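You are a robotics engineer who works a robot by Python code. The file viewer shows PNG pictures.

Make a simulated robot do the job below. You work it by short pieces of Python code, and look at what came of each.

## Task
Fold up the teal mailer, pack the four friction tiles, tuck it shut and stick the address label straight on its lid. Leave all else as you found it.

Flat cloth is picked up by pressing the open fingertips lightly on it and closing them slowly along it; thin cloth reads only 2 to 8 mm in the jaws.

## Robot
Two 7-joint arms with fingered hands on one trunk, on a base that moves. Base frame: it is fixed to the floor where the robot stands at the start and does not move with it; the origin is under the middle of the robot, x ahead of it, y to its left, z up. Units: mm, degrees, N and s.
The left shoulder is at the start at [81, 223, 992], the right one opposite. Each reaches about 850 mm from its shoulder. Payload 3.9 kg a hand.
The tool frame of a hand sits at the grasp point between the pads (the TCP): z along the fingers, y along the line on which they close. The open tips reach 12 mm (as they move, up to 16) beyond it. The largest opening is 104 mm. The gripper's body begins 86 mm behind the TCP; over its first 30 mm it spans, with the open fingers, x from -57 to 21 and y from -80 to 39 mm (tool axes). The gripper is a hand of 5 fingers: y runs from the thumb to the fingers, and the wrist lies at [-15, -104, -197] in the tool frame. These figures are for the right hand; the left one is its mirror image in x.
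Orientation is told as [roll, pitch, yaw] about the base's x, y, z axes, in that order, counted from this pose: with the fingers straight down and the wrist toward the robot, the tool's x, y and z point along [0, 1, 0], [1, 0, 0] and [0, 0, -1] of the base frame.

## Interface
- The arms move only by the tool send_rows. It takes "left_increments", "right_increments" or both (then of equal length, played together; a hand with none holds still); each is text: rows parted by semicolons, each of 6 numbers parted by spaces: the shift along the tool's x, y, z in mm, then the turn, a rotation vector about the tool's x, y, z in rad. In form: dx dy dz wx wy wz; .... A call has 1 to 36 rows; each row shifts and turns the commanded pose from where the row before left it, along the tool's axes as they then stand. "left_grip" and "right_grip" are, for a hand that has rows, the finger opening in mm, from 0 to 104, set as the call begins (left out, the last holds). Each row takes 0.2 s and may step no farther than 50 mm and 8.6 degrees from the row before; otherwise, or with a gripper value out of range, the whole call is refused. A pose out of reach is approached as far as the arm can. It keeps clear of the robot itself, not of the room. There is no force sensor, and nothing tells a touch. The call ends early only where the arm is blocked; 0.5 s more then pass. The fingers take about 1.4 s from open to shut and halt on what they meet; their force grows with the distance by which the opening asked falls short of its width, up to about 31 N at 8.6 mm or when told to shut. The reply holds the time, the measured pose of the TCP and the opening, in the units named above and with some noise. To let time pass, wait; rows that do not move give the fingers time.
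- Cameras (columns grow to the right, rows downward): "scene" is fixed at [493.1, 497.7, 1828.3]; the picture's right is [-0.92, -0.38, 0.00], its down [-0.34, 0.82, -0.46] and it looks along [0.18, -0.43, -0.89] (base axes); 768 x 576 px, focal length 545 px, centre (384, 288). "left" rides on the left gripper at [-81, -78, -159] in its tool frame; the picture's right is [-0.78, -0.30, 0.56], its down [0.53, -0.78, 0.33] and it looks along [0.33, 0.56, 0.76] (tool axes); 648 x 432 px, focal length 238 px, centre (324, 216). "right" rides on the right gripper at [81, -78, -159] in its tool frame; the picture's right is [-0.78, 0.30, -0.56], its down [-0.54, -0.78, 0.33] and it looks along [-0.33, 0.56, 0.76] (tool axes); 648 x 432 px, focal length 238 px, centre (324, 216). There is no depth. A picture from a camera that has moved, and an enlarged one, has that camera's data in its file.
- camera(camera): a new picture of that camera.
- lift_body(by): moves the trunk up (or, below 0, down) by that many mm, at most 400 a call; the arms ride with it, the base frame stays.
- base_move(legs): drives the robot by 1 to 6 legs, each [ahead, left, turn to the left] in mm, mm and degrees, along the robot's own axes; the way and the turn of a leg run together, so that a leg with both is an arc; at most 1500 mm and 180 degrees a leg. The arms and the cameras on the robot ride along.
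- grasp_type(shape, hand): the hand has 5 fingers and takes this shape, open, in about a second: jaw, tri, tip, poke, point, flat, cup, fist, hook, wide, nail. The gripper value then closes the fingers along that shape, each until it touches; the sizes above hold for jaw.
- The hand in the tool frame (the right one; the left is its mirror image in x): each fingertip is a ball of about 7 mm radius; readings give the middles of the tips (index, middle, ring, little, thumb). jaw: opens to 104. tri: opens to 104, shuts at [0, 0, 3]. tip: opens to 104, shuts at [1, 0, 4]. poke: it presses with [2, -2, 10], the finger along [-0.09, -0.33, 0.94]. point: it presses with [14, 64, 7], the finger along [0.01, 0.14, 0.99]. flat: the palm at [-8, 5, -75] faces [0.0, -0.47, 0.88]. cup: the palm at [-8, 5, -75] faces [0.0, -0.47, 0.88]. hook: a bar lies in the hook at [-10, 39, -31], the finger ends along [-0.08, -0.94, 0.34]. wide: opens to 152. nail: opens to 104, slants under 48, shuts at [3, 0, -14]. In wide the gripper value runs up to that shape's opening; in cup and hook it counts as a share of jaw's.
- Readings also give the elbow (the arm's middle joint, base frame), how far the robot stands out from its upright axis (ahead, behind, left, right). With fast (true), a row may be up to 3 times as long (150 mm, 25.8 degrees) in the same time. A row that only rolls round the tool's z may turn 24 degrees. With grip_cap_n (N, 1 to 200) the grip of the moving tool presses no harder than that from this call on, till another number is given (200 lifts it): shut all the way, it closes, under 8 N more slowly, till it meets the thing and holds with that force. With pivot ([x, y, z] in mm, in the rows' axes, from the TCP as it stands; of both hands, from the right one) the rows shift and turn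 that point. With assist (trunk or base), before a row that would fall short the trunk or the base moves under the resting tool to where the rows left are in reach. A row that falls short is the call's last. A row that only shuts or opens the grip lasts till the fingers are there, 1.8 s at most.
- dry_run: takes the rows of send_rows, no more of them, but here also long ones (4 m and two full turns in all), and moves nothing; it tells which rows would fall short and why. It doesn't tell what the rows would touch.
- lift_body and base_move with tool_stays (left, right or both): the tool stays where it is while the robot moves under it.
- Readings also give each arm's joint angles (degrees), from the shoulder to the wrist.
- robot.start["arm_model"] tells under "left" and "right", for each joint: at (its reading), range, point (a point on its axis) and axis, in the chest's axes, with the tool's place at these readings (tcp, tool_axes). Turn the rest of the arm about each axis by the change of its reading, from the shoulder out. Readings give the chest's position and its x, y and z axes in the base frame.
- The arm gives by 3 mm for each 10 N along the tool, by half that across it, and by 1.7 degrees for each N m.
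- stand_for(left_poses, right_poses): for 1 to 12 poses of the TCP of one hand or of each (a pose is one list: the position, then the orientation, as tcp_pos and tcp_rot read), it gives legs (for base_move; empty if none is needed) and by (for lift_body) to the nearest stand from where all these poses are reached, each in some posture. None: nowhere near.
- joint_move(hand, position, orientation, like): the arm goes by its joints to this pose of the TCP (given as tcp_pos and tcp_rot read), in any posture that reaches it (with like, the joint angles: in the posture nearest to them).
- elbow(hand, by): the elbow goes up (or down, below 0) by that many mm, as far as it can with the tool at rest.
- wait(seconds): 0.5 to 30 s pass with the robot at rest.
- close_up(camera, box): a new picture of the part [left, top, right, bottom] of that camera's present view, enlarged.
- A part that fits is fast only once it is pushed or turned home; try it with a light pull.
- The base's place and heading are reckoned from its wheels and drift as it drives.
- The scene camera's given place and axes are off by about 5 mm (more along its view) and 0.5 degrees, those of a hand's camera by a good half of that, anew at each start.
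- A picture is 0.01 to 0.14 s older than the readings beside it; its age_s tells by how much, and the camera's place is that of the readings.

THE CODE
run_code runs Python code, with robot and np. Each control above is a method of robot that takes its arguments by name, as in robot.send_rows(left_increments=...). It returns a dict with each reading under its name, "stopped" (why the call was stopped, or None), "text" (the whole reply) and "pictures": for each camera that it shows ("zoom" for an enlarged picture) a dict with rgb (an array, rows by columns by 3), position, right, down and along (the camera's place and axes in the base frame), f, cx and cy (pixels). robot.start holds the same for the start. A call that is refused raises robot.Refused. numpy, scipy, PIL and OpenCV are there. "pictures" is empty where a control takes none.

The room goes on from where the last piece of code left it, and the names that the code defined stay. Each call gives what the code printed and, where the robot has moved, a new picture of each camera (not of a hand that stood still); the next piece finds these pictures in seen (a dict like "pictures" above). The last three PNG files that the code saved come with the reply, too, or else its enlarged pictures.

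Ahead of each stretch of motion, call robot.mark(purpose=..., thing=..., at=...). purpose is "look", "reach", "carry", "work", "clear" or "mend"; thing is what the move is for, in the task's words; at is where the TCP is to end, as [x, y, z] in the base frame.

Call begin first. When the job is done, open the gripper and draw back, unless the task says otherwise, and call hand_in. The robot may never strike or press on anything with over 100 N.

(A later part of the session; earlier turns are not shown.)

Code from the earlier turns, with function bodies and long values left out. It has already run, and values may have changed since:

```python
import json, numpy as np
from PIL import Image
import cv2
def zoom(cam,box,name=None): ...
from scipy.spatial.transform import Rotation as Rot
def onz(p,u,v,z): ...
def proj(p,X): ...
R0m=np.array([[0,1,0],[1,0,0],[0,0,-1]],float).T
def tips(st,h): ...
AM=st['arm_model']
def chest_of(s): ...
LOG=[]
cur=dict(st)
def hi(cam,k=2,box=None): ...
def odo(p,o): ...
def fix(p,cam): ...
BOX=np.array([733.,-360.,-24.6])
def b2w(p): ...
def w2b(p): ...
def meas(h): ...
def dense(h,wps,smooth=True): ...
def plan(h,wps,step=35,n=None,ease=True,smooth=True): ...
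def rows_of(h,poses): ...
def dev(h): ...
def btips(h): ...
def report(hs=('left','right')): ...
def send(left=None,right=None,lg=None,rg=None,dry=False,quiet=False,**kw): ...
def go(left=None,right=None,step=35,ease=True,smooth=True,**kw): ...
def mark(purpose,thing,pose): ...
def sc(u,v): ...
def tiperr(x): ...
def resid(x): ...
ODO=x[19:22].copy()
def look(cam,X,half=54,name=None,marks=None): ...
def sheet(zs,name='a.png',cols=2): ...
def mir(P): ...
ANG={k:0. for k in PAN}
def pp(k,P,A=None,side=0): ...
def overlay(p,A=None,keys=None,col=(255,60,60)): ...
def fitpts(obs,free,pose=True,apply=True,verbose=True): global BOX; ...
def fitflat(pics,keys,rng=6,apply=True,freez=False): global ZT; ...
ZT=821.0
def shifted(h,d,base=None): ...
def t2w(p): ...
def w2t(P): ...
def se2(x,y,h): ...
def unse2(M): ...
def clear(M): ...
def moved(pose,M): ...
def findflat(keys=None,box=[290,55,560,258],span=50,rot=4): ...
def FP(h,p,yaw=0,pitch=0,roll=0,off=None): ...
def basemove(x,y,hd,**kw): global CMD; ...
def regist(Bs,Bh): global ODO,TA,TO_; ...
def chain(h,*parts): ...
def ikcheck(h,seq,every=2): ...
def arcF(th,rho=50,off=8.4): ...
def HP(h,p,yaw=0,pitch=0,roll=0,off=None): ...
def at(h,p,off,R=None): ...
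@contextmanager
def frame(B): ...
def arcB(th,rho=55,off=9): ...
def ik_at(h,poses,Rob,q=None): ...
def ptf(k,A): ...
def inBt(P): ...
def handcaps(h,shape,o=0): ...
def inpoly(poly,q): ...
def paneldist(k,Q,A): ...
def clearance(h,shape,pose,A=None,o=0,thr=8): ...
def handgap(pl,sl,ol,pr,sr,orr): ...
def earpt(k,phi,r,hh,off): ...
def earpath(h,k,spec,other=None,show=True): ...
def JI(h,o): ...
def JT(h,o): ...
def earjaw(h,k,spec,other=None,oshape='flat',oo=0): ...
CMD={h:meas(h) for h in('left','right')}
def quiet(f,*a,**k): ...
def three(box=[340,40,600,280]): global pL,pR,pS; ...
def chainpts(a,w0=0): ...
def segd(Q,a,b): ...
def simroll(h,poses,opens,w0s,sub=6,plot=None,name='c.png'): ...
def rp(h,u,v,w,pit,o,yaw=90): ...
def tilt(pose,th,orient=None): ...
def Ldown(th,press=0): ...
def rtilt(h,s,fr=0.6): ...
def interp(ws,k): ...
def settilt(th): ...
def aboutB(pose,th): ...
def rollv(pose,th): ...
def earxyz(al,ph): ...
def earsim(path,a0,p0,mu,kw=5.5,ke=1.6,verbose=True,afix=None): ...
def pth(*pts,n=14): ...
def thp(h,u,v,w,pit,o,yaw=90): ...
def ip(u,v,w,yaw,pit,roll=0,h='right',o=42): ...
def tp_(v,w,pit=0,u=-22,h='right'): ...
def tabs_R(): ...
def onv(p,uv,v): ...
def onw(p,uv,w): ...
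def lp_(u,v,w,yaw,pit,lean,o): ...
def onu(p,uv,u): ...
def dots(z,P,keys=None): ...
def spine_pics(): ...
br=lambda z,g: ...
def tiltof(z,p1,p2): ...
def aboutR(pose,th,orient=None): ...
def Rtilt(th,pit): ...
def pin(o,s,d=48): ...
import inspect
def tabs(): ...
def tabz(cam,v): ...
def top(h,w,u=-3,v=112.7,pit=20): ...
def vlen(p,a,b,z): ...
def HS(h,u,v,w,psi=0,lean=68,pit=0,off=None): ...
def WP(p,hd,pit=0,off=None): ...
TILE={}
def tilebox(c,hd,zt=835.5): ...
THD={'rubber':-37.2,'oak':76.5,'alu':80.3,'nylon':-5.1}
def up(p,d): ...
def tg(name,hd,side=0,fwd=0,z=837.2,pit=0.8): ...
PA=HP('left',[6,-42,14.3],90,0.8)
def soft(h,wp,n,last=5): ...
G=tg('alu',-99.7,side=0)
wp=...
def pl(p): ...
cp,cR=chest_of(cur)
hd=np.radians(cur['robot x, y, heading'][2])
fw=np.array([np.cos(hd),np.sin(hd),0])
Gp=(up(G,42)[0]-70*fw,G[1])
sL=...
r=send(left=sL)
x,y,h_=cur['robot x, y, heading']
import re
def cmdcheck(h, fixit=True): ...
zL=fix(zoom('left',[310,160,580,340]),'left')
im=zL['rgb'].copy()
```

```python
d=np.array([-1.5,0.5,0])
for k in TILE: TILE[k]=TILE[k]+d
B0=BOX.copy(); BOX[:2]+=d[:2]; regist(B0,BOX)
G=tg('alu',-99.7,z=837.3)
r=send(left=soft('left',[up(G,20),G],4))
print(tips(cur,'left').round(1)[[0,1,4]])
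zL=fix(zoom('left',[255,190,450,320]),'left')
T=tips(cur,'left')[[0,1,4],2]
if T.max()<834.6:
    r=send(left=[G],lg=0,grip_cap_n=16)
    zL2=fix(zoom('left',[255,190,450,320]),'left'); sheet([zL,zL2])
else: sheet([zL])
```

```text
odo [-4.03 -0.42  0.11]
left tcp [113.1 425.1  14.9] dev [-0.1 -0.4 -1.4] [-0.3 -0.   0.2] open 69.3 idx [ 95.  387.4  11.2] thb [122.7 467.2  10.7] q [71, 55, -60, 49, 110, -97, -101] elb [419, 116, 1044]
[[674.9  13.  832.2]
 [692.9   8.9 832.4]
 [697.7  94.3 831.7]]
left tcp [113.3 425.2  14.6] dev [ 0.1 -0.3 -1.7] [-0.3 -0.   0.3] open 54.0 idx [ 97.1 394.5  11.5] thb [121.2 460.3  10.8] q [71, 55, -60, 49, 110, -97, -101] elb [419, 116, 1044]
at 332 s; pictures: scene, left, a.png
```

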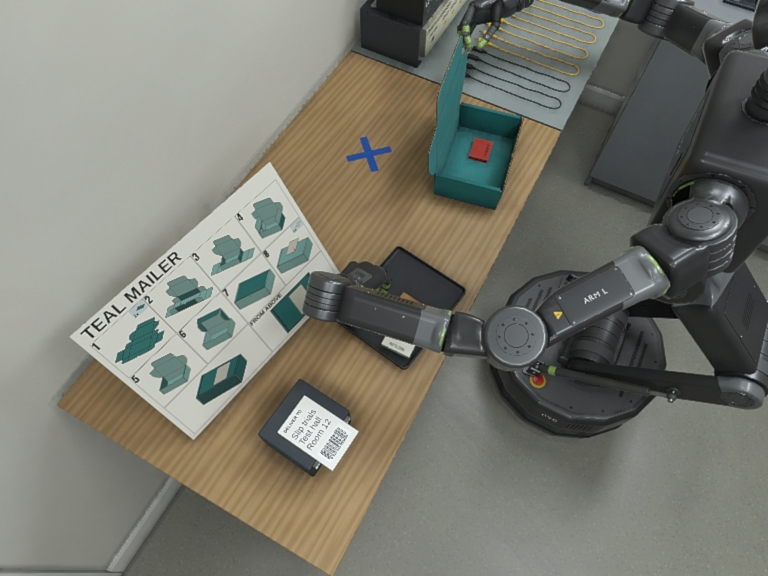

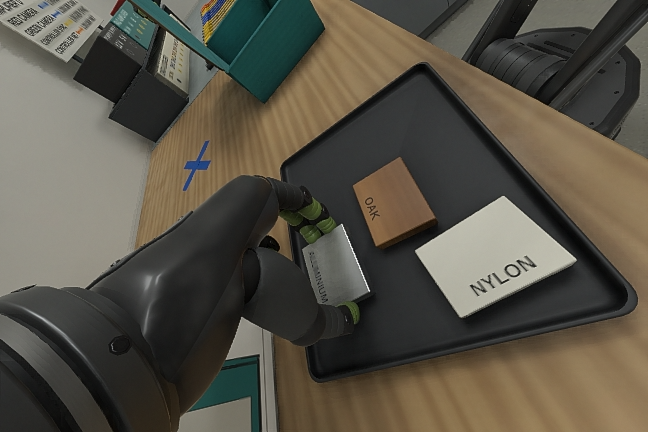

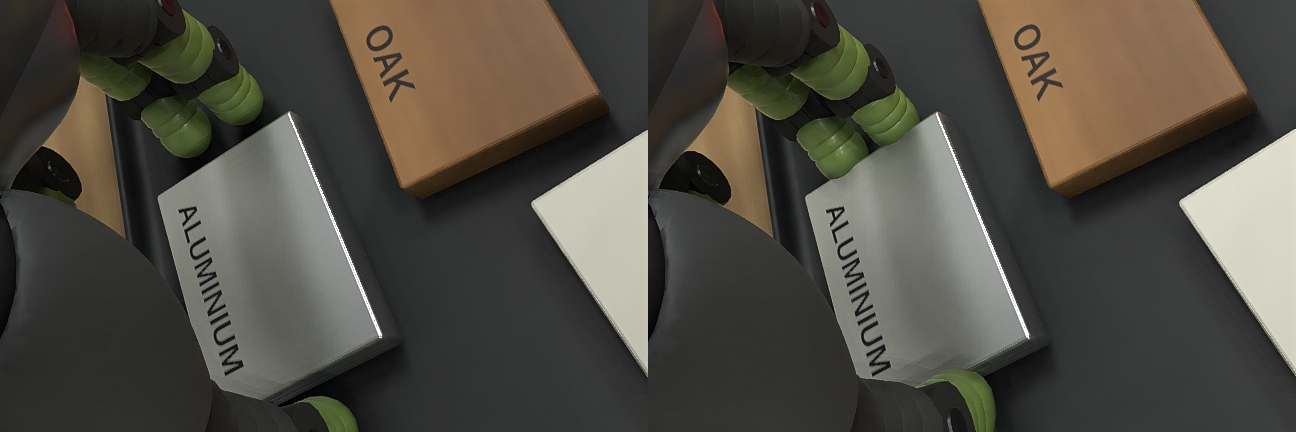

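```python
pS=fix(zoom('scene',[455,130,503,166]),'scene')
m=(pS['rgb'][...,0].astype(int)>pS['rgb'][...,1].astype(int)*1.6)&(pS['rgb'][...,0]>60)
ys,xs=np.nonzero(m); print('rubber centre',w2b(onz(pS,xs.mean(),ys.mean(),ZT+8)).round(1))
PB=HP('left',[0,-41.5,24.3],90,0.8)
mark('carry','aluminium friction tile',PB)
wp=[up(G,28),HP('left',[60,345,85],99,1),HP('left',[4,190,100],92,1),HP('left',[0,40,96],90,1),HP('left',[0,-36,62],90,1),PB]
sL=soft('left',wp,22)
print([clearance('left','jaw',p,ANG,56,10) for p in sL])
r=robot.dry_run(left_increments=rows_of('left',sL)[0]); print(r['text'])
assert r['text'].startswith('every')
r=send(left=sL)
zL2=fix(zoom('left',[255,190,450,320]),'left'); zR=look('right',b2w([0,-41,20]),half=60); sheet([zL2,zR])
```

```text
rubber centre [  0.1 -45.9   8. ]
[[], [], [], [], [], [], [], [], [], [], [], [], [], [], [], [], [], [], [], [], [], [], ['base:thb 10']]
every row is in reach
left fingertips at the last pose, as now bent (base frame): [[604.0, -457.0, 845.0], [622.0, -455.0, 845.0], [635.0, -412.0, 906.0], [646.0, -410.0, 912.0], [608.0, -386.0, 844.0]]
left tcp [  4.  -43.1  27.4] dev [ 4.  -1.6  3.1] [-0.2 -0.1  0.6] open 52.8 idx [ -4.9 -76.9  24.6] thb [ 3.5 -7.2 23.7] q [73, 24, -73, 94, 80, -61, -16] elb [500, -32, 1008]
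at 337 s; pictures: scene, left, a.png
```

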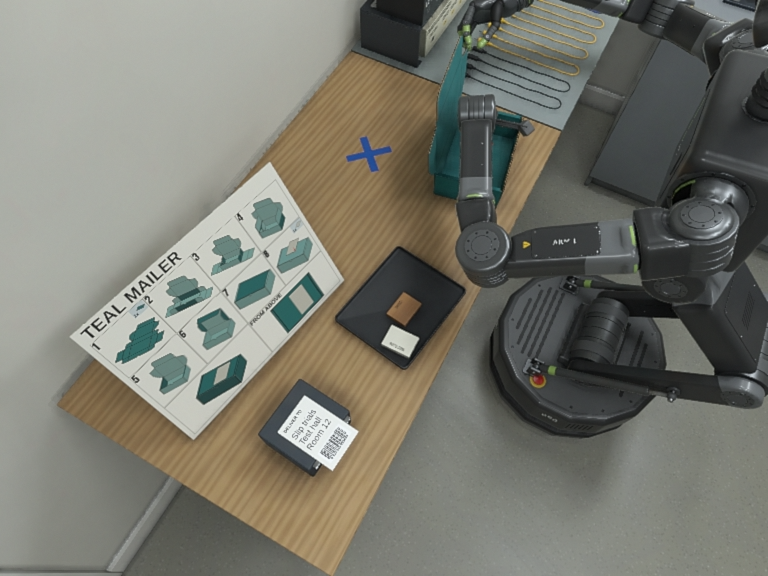

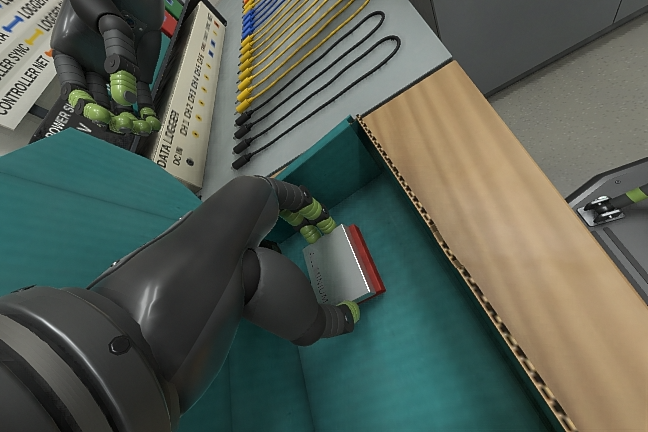

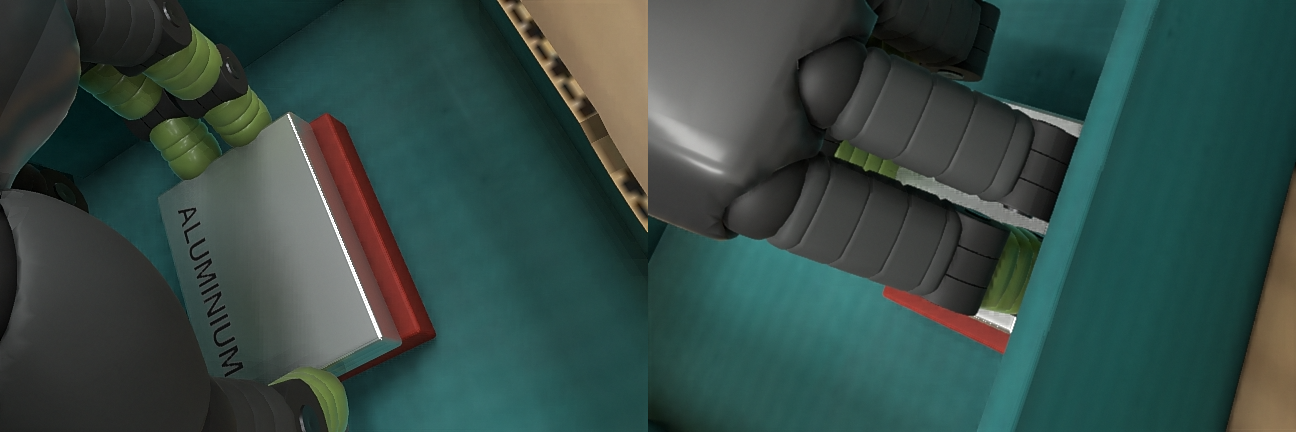

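```python
def cmdcheck(h,fixit=True):
    rng=np.random.default_rng(1); D=[];T=[]
    for i in range(14):
        d=(rng.normal(size=3)*600).round(1)
        t=robot.dry_run(**{h+'_increments':'%g %g %g 0 0 0'%tuple(d)})['text']; m=re.search(r'(\[\[.*\]\])',t)
        D.append(d); T.append(np.array(eval(m.group(1))).mean(0))
    D=np.array(D)+np.array(cur[h+'_fingertips']).mean(0); T=np.array(T)
    R,_=Rot.align_vectors(T-T.mean(0),D-D.mean(0)); R=R.as_matrix(); p=T.mean(0)-R@D.mean(0)
    print(h,'cmd error',(p-CMD[h][0]).round(2),np.degrees(Rot.from_matrix(R@CMD[h][1].T).as_rotvec()).round(2),'res',np.abs(T-p-D@R.T).max().round(2))
    if fixit: CMD[h]=(p,R)
cmdcheck('left'); cmdcheck('right'); report()
```

```text
Traceback (most recent call last):
  File "code214", line 12, in <module>
    cmdcheck('left'); cmdcheck('right'); report()
    ~~~~~~~~^^^^^^^^
  File "code214", line 6, in cmdcheck
    t=robot.dry_run(**{h+'_increments':'%g %g %g 0 0 0'%tuple(d)})['text']; m=re.search(r'(\[\[.*\]\])',t)
      ~~~~~~~~~~~~~^^^^^^^^^^^^^^^^^^^^^^^^^^^^^^^^^^^^^^^^^^^^^^^
Refused: -1626.7 is not a number from -1500 to 1500
at 337 s; pictures: scene
```

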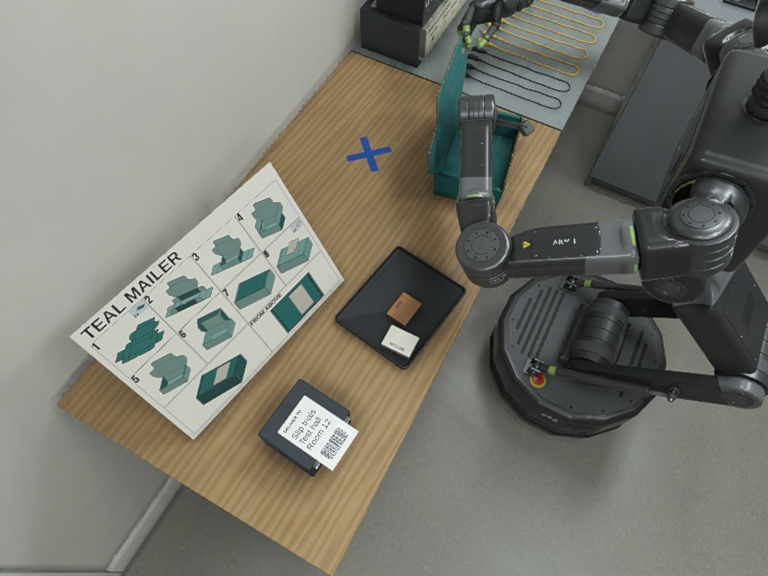

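```python
def cmdcheck(h,fixit=True):
    D=[];T=[]
    for d in np.array([[0,0,0],[400,0,0],[-400,0,0],[0,400,0],[0,-400,0],[0,0,400],[0,0,-400],[30,20,-10.]])+np.random.default_rng(1).uniform(-3,3,(8,3)).round(1):
        t=robot.dry_run(**{h+'_increments':'%g %g %g 0 0 0'%tuple(d)})['text']; m=re.search(r'(\[\[.*\]\])',t)
        D.append(d); T.append(np.array(eval(m.group(1))).mean(0))
    D=np.array(D)+np.array(cur[h+'_fingertips']).mean(0); T=np.array(T)
    R,_=Rot.align_vectors(T-T.mean(0),D-D.mean(0)); R=R.as_matrix(); p=T.mean(0)-R@D.mean(0)
    print(h,'cmd error',(p-CMD[h][0]).round(2),np.degrees(Rot.from_matrix(R@CMD[h][1].T).as_rotvec()).round(2),'res',np.abs(T-p-D@R.T).max().round(2))
    if fixit: CMD[h]=(p,R)
cmdcheck('left'); cmdcheck('right'); report()
```

```text
left cmd error [ 4.39 -1.16  2.34] [-0.39 -0.07  0.5 ] res 0.3
right cmd error [ 0.01 -0.01 -0.05] [-0.06 -0.05 -0.02] res 0.2
left tcp [  4.  -43.1  27.4] dev [-0.3 -0.2  0.8] [ 0.2 -0.1  0.1] open 52.8 idx [ -4.9 -76.9  24.6] thb [ 3.5 -7.2 23.7] q [73, 24, -73, 94, 80, -61, -16] elb [500, -32, 1008]
right tcp [  81.6 -203.1  163.1] dev [ 0.5 -0.4 -2.2] [-0.   0.   0.2] open 13.7 idx [  95.4 -196.7  167.7] thb [  67.3 -201.7  162.5] q [57, 52, -44, 84, 120, -48, 20] elb [310, -828, 996]
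at 337 s; pictures: scene
```

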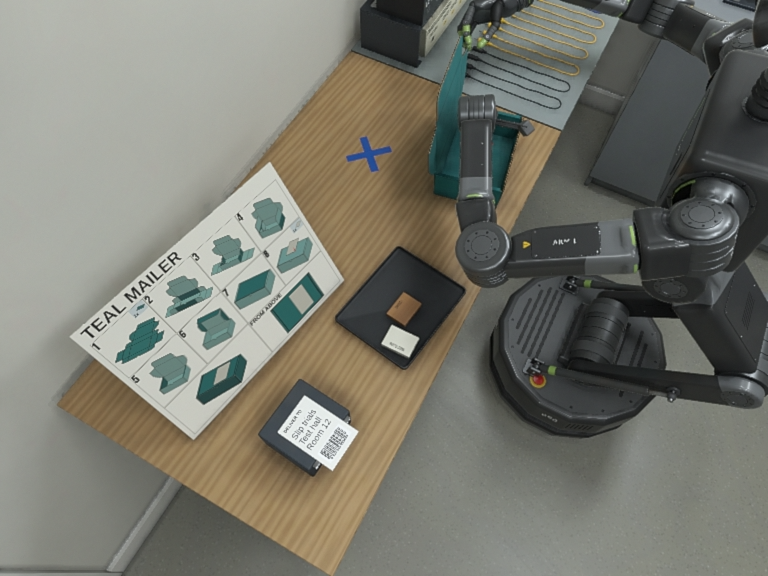

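```python
PB=HP('left',[0.5,-42.5,23.3],90,0.8)
r=send(left=interp([CMD['left'],up(PB,2.5),PB],[1,1]))
G=tg('oak',-13.5,z=836.8)
wp=[HP('left',[1,-39,62],90,1),HP('left',[3,40,95],88,1),HP('left',[6,200,100],66,1),HP('left',[34,360,78],30,1),up(G,26),G]
sL=soft('left',wp,20)
print([clearance('left','jaw',p,ANG,70,10) for p in sL])
r=robot.dry_run(left_increments=rows_of('left',sL)[0]); print(r['text'])
assert r['text'].startswith('every')
mark('clear','aluminium friction tile',up(PB,40))
send(left=[CMD['left']],lg=66,quiet=True)
mark('reach','oak friction tile',G)
r=send(left=sL)
print(tips(cur,'left').round(1)[[0,1,4]])
zL=fix(zoom('left',[255,190,450,320]),'left'); zS=fix(zoom('scene',[420,100,540,220]),'scene'); sheet([zL,zS])
```

```text
left tcp [  0.3 -42.4  25.8] dev [-0.2  0.1  2.5] [-0.1 -0.1  0.2] open 52.8 idx [ -8.9 -76.1  22.9] thb [ 0.  -6.5 22.1] q [73, 24, -73, 95, 80, -61, -16] elb [501, -32, 1008]
[[], [], [], [], [], [], [], [], [], [], [], [], [], [], [], [], [], [], [], ['table:thb 9'], ['table:thb 4']]
every row is in reach
left fingertips at the last pose, as now bent (base frame): [[654.0, 22.0, 834.0], [658.0, 40.0, 834.0], [625.0, 64.0, 903.0], [626.0, 76.0, 907.0], [589.0, 47.0, 834.0]]
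left tcp [ 45.8 415.4  15.7] dev [ 0.2 -0.6 -0.1] [-0.3  0.1 -0.3] open 67.0 idx [ 80.8 395.6  12.4] thb [  5.6 428.1  12.3] q [56, 90, -66, 113, 69, -40, 24] elb [256, 204, 1111]
[[660.3  20.2 833.4]
 [665.2  36.4 833.5]
 [583.2  48.1 833.3]]
at 345 s; pictures: scene, left, a.png
```

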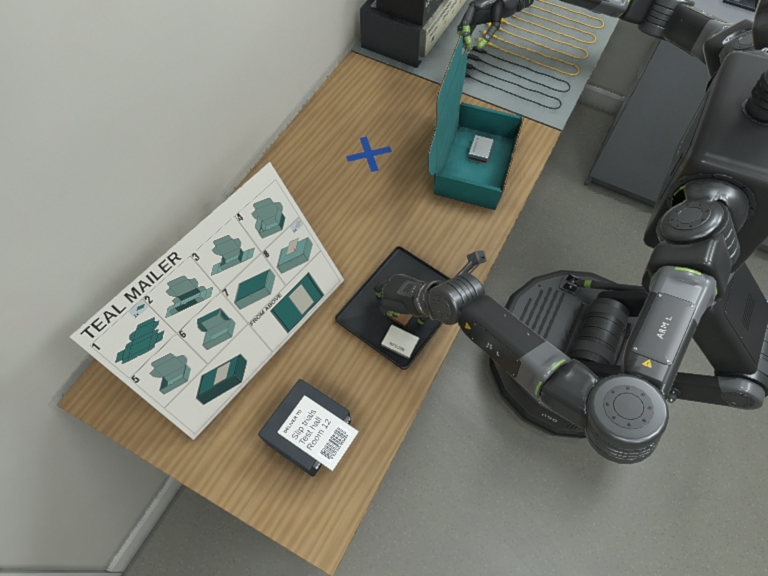

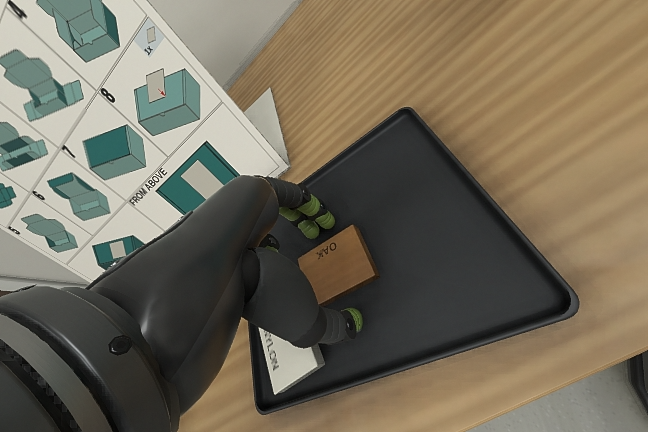

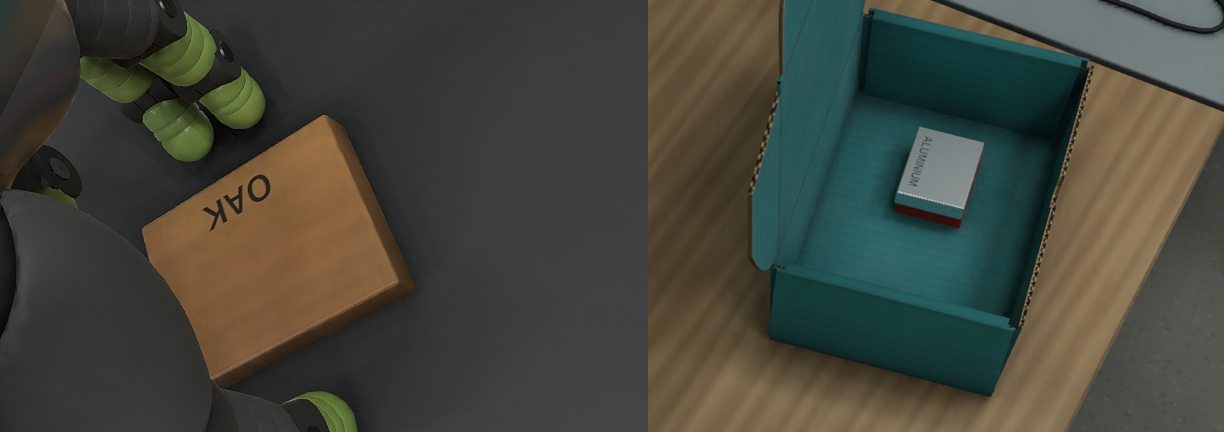

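```python
hSheet=hi('left',3,[0,0,324,288])
r=send(left=[G],lg=0,grip_cap_n=14)
assert 36<cur['left_opening']<43
PC=HP('left',[0,37,13.8],90,0.8)
mark('carry','oak friction tile',PC)
wp=[up(G,28),HP('left',[28,340,85],35,1),HP('left',[3,200,100],70,1),HP('left',[0,85,96],88,1),HP('left',[0,40,62],90,1),PC]
sL=soft('left',wp,20)
print([(w2b(p[0]).round().tolist(),clearance('left','jaw',p,ANG,44,12)) for p in sL[-9:]])
r=robot.dry_run(left_increments=rows_of('left',sL)[0]); print(r['text'])
assert r['text'].startswith('every')
r=send(left=sL)
zL2=fix(zoom('left',[255,190,450,320]),'left'); zR=look('right',b2w([0,0,20]),half=60); sheet([zL2,zR]); Image.fromarray(hSheet['rgb']).save('b.png')
```

```text
left tcp [ 45.7 415.3  15.7] dev [ 0.1 -0.7 -0.1] [-0.3  0.1  0.2] open 38.8 idx [ 67.4 399.7  12.2] thb [ 17.2 424.1  12.9] q [56, 90, -66, 113, 69, -40, 25] elb [256, 204, 1111]
[([1.0, 150.0, 99.0], []), ([1.0, 121.0, 98.0], []), ([0.0, 95.0, 97.0], []), ([-0.0, 72.0, 92.0], ['sL:thb 12']), ([-0.0, 50.0, 78.0], []), ([-0.0, 40.0, 60.0], []), ([-0.0, 38.0, 41.0], []), ([-0.0, 37.0, 19.0], ['base:thb 5', 'table:thb 7']), ([-0.0, 37.0, 14.0], ['base:thb -0', 'sL:thb2 11', 'iL:thb2 10', 'table:thb 2'])]
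every row is in reach
left fingertips at the last pose, as now bent (base frame): [[594.0, -368.0, 831.0], [612.0, -368.0, 832.0], [625.0, -333.0, 895.0], [636.0, -331.0, 902.0], [599.0, -313.0, 832.0]]
left tcp [-0.8 36.3 14.6] dev [-0.8 -0.7  0.8] [-0.1  0.1  0.3] open 37.9 idx [-9.3 11.  11.1] thb [ 0.  65.6 10.2] q [70, 37, -71, 102, 84, -61, -22] elb [472, 36, 1006]
at 352 s; pictures: scene, left, a.png, b.png
```

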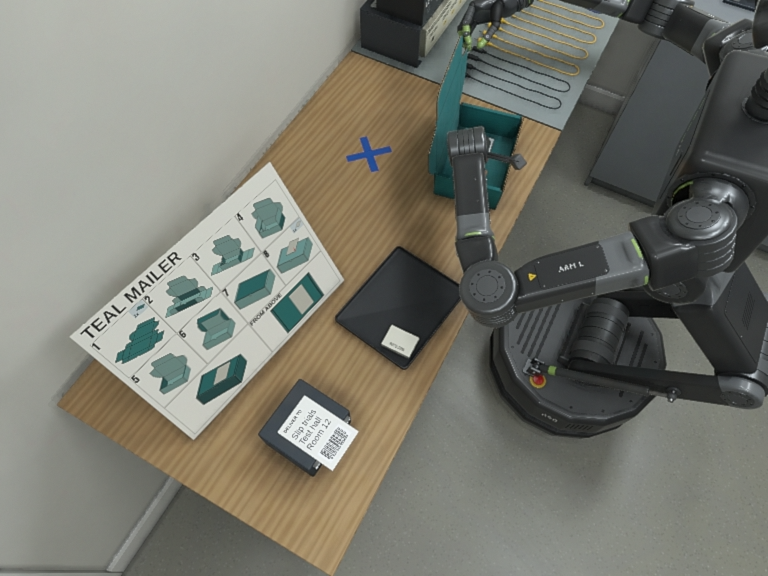

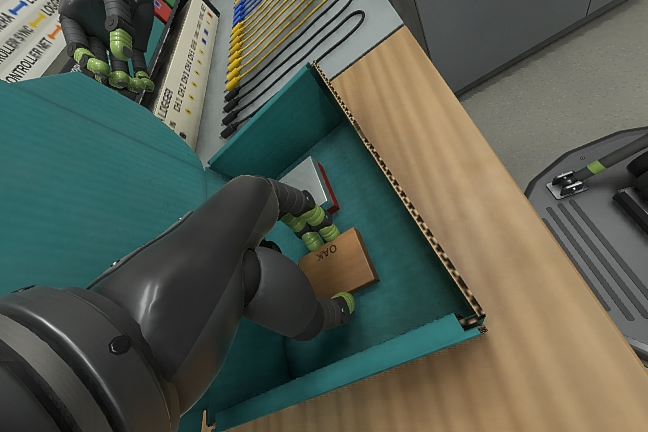

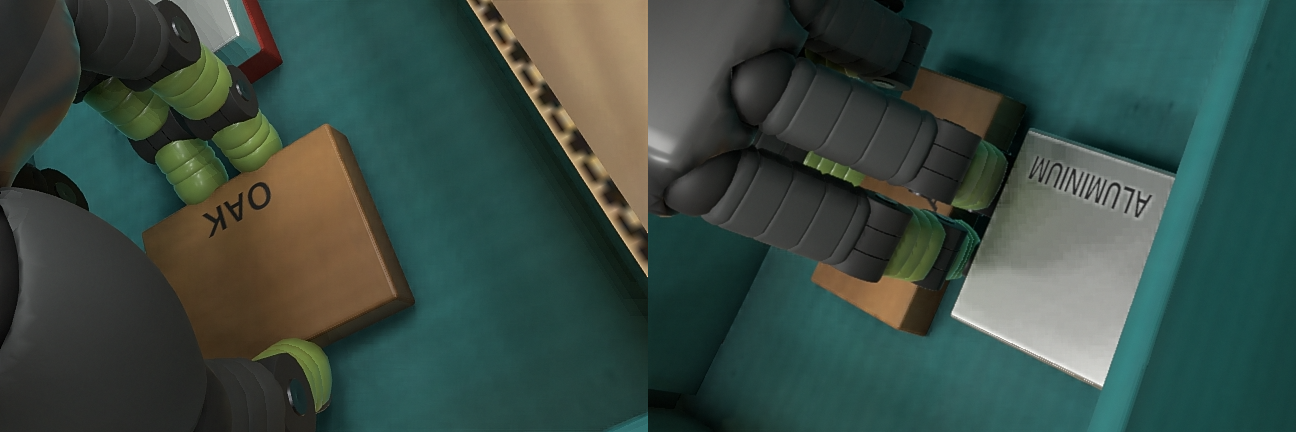

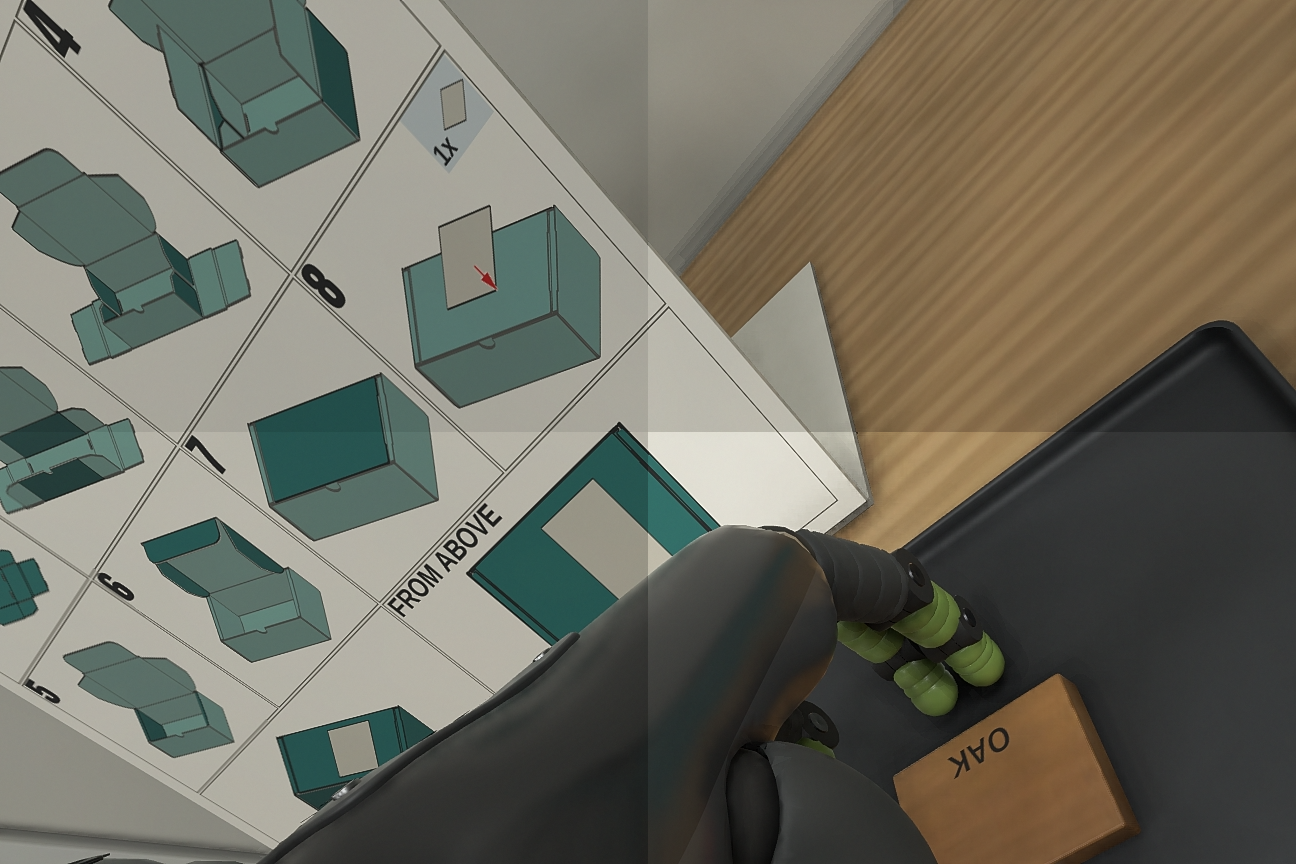

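```python
G=tg('nylon',-95.1,side=-4,fwd=2,z=836.8)
wp=[HP('left',[0,39,60],90,1),HP('left',[0,80,95],90,1),HP('left',[5,220,100],92,1),HP('left',[24,420,75],97,1),up(G,22)]
sL=plan('left',wp,n=16)
print([clearance('left','jaw',p,ANG,50,8) for p in sL])
r=robot.dry_run(left_increments=rows_of('left',sL+[G])[0]); print(r['text'])
assert r['text'].startswith('every')
mark('clear','oak friction tile',up(PC,40))
send(left=[CMD['left']],lg=50,quiet=True)
mark('reach','nylon friction tile',G)
r=send(left=sL)
T=tips(cur,'left'); print(T.round(1)[[0,1,4]])
zL=fix(zoom('left',[270,205,480,345+15]),'left'); zL=fix(zoom('left',[270,215,486,359]),'left')
im=zL['rgb'].copy(); cv2.polylines(im,[np.round((proj(zL,tilebox(TILE['nylon'],THD['nylon']))-.5)*16).astype(np.int32)],True,(0,255,0),1,cv2.LINE_AA,4)
a=np.linspace(0,2*np.pi,30); cv2.polylines(im,[np.round((proj(zL,np.c_[T[4,0]+7.5*np.cos(a),T[4,1]+7.5*np.sin(a),a*0+834])-.5)*16).astype(np.int32)],True,(255,0,0),1,cv2.LINE_AA,4)
Image.fromarray(cv2.resize(np.clip(255*(im/255.)**0.7,0,255).astype(np.uint8),None,fx=2,fy=2,interpolation=cv2.INTER_CUBIC)).save('a.png')
```

```text
[[], [], [], [], [], [], [], [], [], [], [], [], [], [], [], []]
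every row is in reach
left fingertips at the last pose, as now bent (base frame): [[590.0, 81.0, 833.0], [608.0, 78.0, 833.0], [626.0, 108.0, 903.0], [639.0, 108.0, 907.0], [605.0, 134.0, 833.0]]
left tcp [ 28.9 483.5  38. ] dev [ 1.5 -0.2  0.2] [-0.2  0.2 -0. ] open 50.0 idx [ 15.3 454.   34.8] thb [ 33.9 516.   34.8] q [61, 76, -57, 70, 120, -92, -97] elb [322, 185, 1071]
[[591.4  74.7 855.8]
 [609.   72.1 855.8]
 [606.2 137.6 855.8]]
at 358 s; pictures: scene, left, a.png
```

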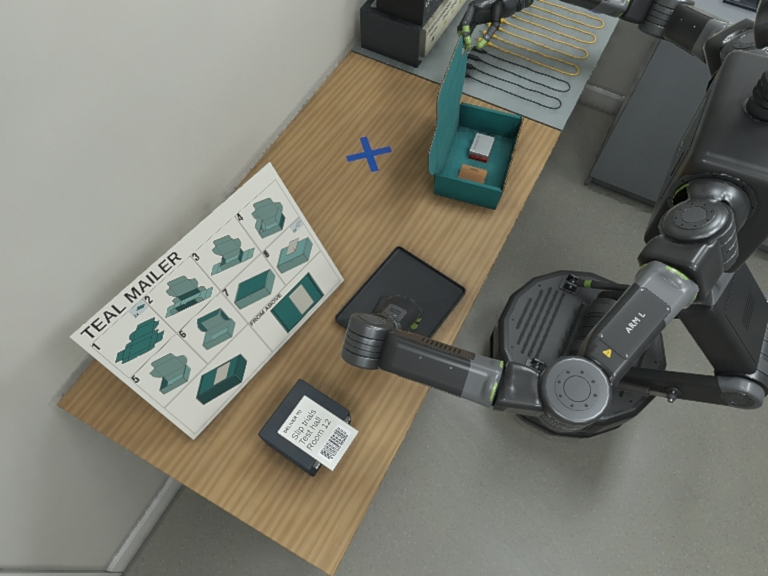

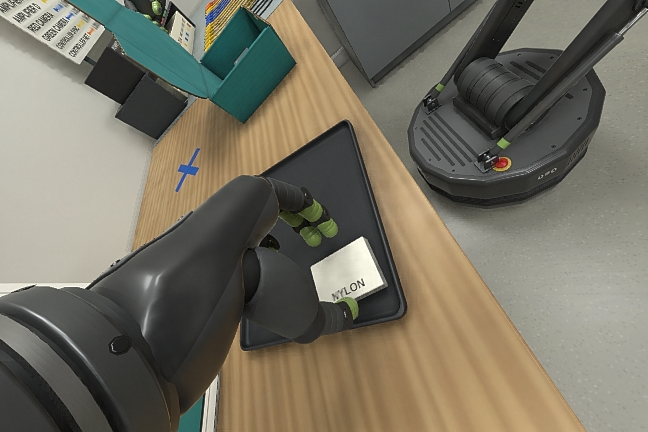

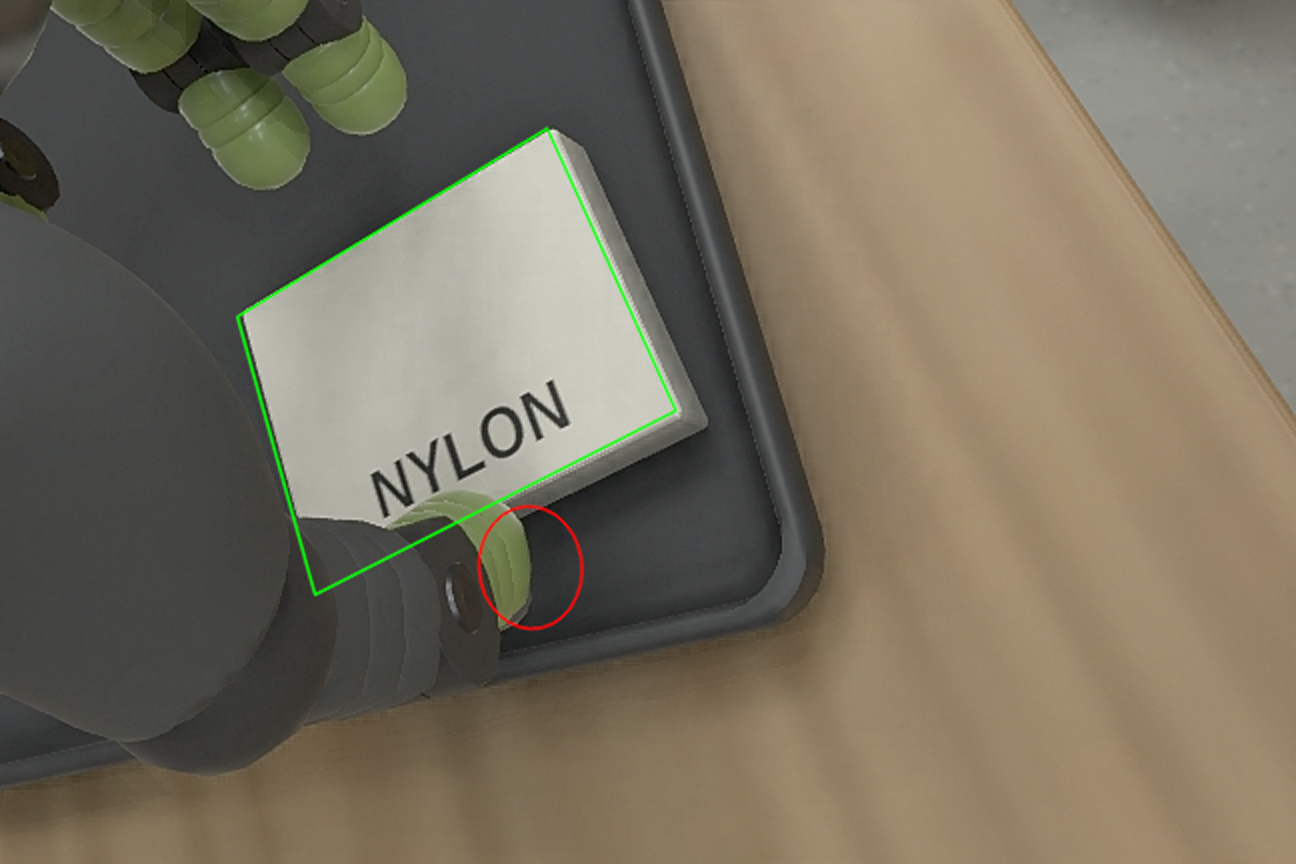

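```python
G=tg('nylon',-95.1,side=-6,fwd=2.2,z=836.6)
r=send(left=soft('left',[up(G,12),G],2))
T=tips(cur,'left'); print(T.round(1)[[0,1,4]])
zL=fix(zoom('left',[270,205,486,349]),'left')
assert T[[0,1,4],2].max()<834.5
r=send(left=[G],lg=0,grip_cap_n=14)
print(tips(cur,'left').round(1)[[0,1,4]])
zL2=fix(zoom('left',[270,205,486,349]),'left'); sheet([zL,zL2])
```

```text
left tcp [ 26.2 483.3  15. ] dev [ 0.9 -0.6 -0.6] [-0.2  0.2 -0. ] open 50.1 idx [ 12.7 453.8  11.8] thb [ 31.3 515.7  11.8] q [58, 75, -57, 70, 120, -90, -99] elb [324, 183, 1068]
[[588.8  74.3 832.8]
 [606.4  71.7 832.8]
 [603.6 137.2 832.8]]
left tcp [ 24.5 482.8  16. ] dev [-0.8 -1.1  0.4] [-0.2  0.2 -0. ] open 40.2 idx [ 11.7 457.6  12. ] thb [ 28.7 511.   11.9] q [58, 75, -57, 70, 120, -90, -99] elb [324, 183, 1068]
[[587.5  78.  833. ]
 [605.4  76.2 833.3]
 [601.3 132.3 832.9]]
at 360 s; pictures: scene, left, a.png
```

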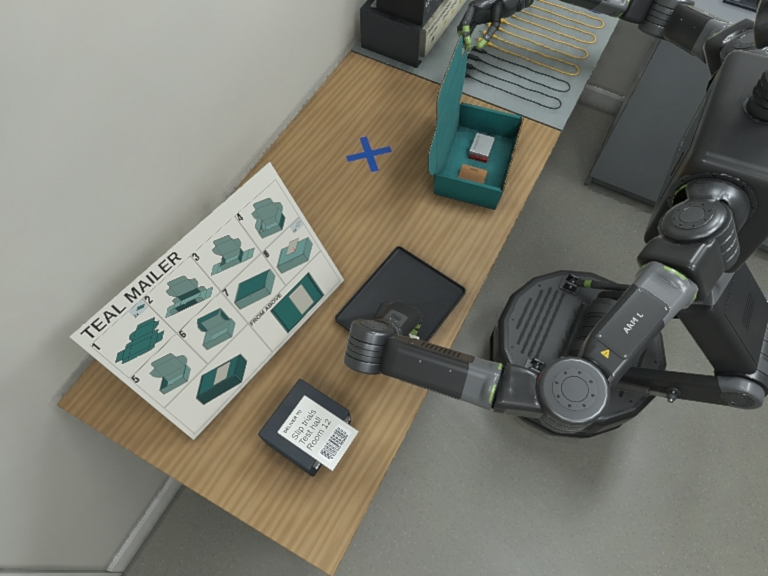

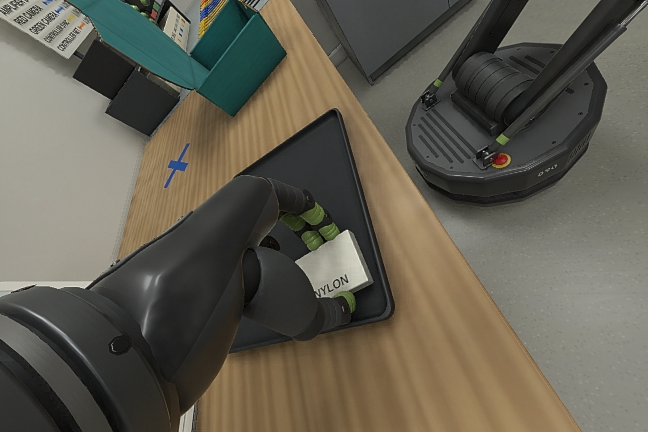

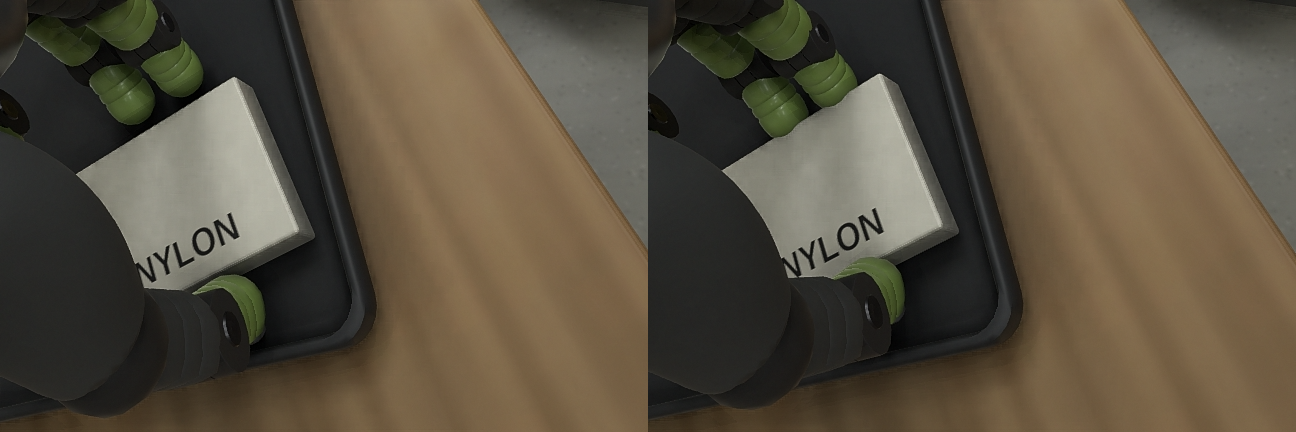

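```python
PD=HP('left',[-6.5,37,24.0],90,0.8)
mark('carry','nylon friction tile',PD)
wp=[up(G,28),HP('left',[16,400,85],96,1),HP('left',[0,220,100],92,1),HP('left',[-5,88,97],90,1),HP('left',[-6.5,41,66],90,1),PD]
sL=soft('left',wp,19)
r=robot.dry_run(left_increments=rows_of('left',sL)[0]); print(r['text'])
assert r['text'].startswith('every')
r=send(left=sL)
zL2=fix(zoom('left',[255,190,450,320]),'left'); zR=look('right',b2w([0,0,20]),half=60); sheet([zL2,zR])
```

```text
every row is in reach
left fingertips at the last pose, as now bent (base frame): [[587.0, -370.0, 841.0], [605.0, -369.0, 841.0], [619.0, -333.0, 903.0], [631.0, -332.0, 909.0], [592.0, -315.0, 842.0]]
left tcp [-7.7 35.3 25.7] dev [-1.2 -1.7  1.7] [-0.1  0.1 -0.3] open 37.8 idx [-16.5   9.1  21.7] thb [-8.5 63.5 22.7] q [71, 37, -72, 104, 85, -62, -21] elb [474, 36, 1011]
at 364 s; pictures: scene, left, a.png
```

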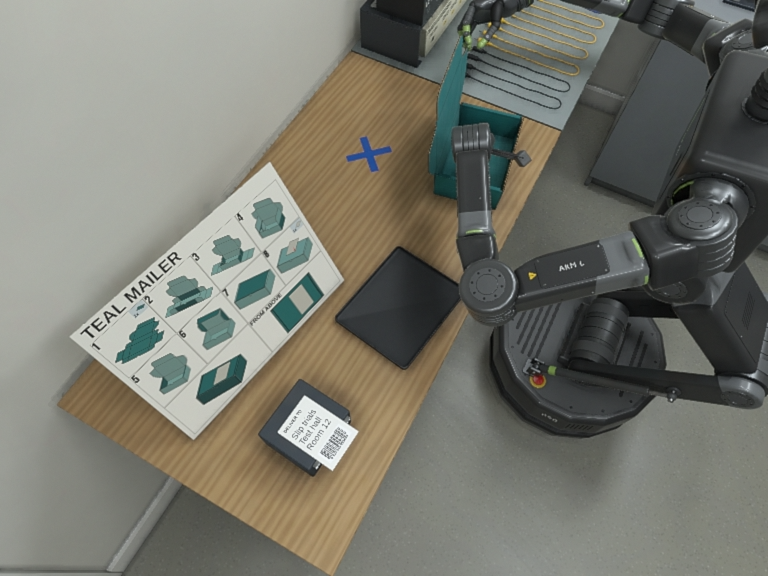

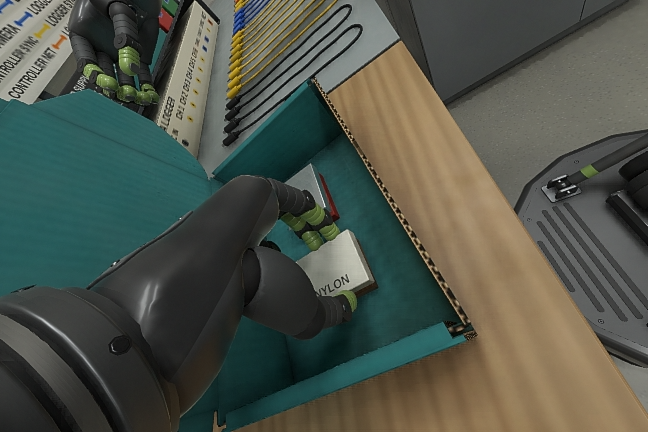

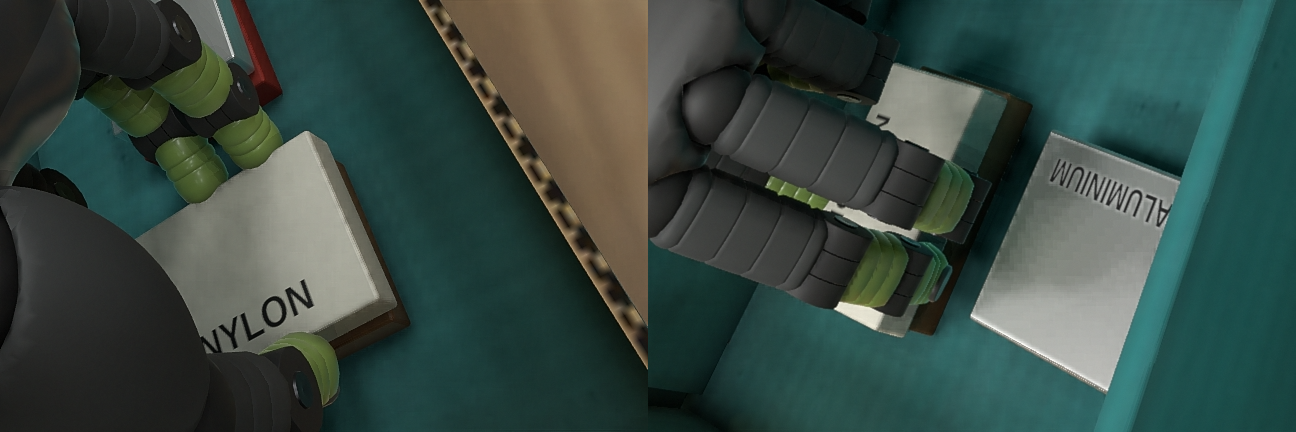

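```python
def dust(h,th,psi,d=40,hh=92,lean=72,off=(0,0,3.5),nrm=0):
    "pose with tool point off at the dust flap's point (d from its hinge, hh from the lid's hinge), nrm out from its outer face"
    k='dR' if h=='right' else 'dL'; A=dict(ANG); A[k]=th; s=-1 if h=='right' else 1
    R,t=ptf(k,A); p=pp(k,(139+hh,s*(102+d)),A)-nrm*R[:,2]
    return HP(h,p,-psi,-5*np.cos(np.radians(psi)),lean,off=off)
TW=[(0,0),(25,22),(50,40),(78,55),(105,66)]
for h in('left','right'):
    print(h); ik_at(h,[dust(h,*t) for t in TW],se2(*cur['robot x, y, heading']),q=np.array([60,50,-40,80,110,-55,10.]))
for t in TW:
    A=dict(ANG); A['dL']=A['dR']=t[0]
    print(t,w2b(dust('right',*t)[0]).round(1),handgap(dust('left',*t),'jaw',2,dust('right',*t),'jaw',2),clearance('right','jaw',dust('right',*t),A,2,8))
Lg=dust('left',0,0); Lpk=shifted('left',[0,42,3],Lg)
sL=plan('left',[HP('left',[-7,40,66],90,1),HP('left',[-8,110,108],88,8,2),HP('left',[10,205,145],55,10,28),Lpk],n=24)
print([clearance('left','jaw',p,ANG,48,10) for p in sL])
r=robot.dry_run(left_increments=rows_of('left',sL)[0]); print(r['text']); ikcheck('left',sL,4)
```

```text
left
left [41, 62, -38, 110, 96, -27, 53] 0 0 [345, 149, 991]
left [20, 46, -15, 130, 33, -47, 102] 0 0 [308, 101, 897]
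left [15, 18, -14, 139, 0, -71, 100] 0 0 [290, -32, 811]
left [15, 2, -25, 138, -32, -79, 103] 0 0 [278, -125, 796]
left [17, -6, -34, 131, -53, -85, 110] 0 0 [285, -172, 801]
right
right [50, 36, -27, 83, 104, -59, 27] 0 0 [341, -770, 935]
right [39, 46, -30, 109, 70, -37, 69] 0 0 [279, -809, 933]
right [27, 31, -18, 125, 28, -55, 95] 0 0 [263, -741, 859]
right [22, 13, -20, 132, -3, -70, 99] 0 0 [262, -641, 814]
right [21, 3, -29, 130, -26, -77, 105] 0 0 [267, -581, 806]
(0, 0) [  86.7 -145.3  161.5] (263, 'idx', 'idx') ['dR:idx -2']
(25, 22) [  68.6 -141.4  163.1] (256, 'thb', 'thb') ['dR:idx -2']
(50, 40) [  53.9 -130.4  164.4] (230, 'thb', 'thb') ['dR:idx -2']
(78, 55) [  44.8 -112.4  165.2] (191, 'thb', 'thb') ['dR:thb -4']
(105, 66) [ 44.9 -93.1 165.1] (80, 'wrist', 'wrist') ['dR:thb -8']
[[], [], [], [], [], [], [], [], [], [], [], [], [], [], [], [], [], [], [], [], [], [], [], []]
every row is in reach
left fingertips at the last pose, as now bent (base frame): [[704.0, -194.0, 992.0], [704.0, -188.0, 975.0], [675.0, -117.0, 982.0], [674.0, -108.0, 972.0], [650.0, -189.0, 986.0]]
0 [72, 38, -70, 105, 86, -64, -20] 0 0 [476, 37, 1018]
4 [71, 50, -60, 110, 99, -65, -25] 0 0 [437, 97, 1034]
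8 [64, 62, -51, 110, 109, -64, -18] 0 0 [383, 145, 1042]
12 [56, 69, -43, 108, 114, -59, -3] 0 0 [347, 166, 1045]
16 [42, 69, -32, 107, 117, -49, 10] 0 0 [326, 170, 1024]
20 [32, 65, -23, 107, 111, -41, 28] 0 0 [320, 161, 993]
23 [29, 60, -21, 108, 102, -36, 44] 0 0 [320, 150, 971]
at 364 s; pictures: scene
```

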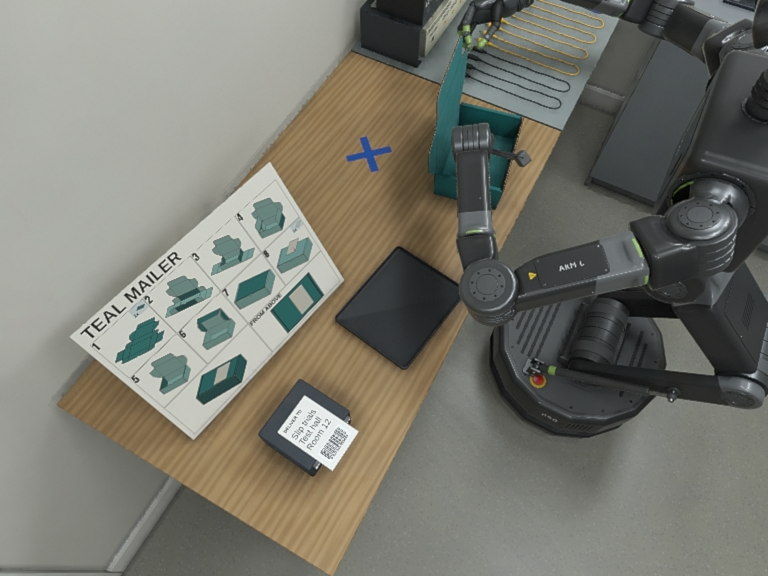

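```python
Lg=dust('left',0,0,d=44); Lpk=shifted('left',[0,36,3],Lg)
sL=plan('left',[HP('left',[-7,40,66],90,1),HP('left',[-8,110,108],88,8,2),HP('left',[10,205,145],55,10,28),Lpk],n=23)
r=robot.dry_run(left_increments=rows_of('left',sL)[0]); assert r['text'].startswith('every')
mark('clear','nylon friction tile',up(PD,40))
send(left=[CMD['left']],lg=48,quiet=True)
mark('reach','left dust flap of the teal mailer',Lg)
r=send(left=sL)
three([380,20,600,240])
```

```text
left tcp [ 86.3 185.1 164.5] dev [-0.3 -0.2  0. ] [ 0.1 -0.1 -0.1] open 48.2 idx [118.5 176.1 170.2] thb [ 54.7 185.  164.5] q [58, 74, -61, 108, 128, -19, 28] elb [332, 178, 1057]
at 372 s; pictures: scene, left, a.png, b.png
```

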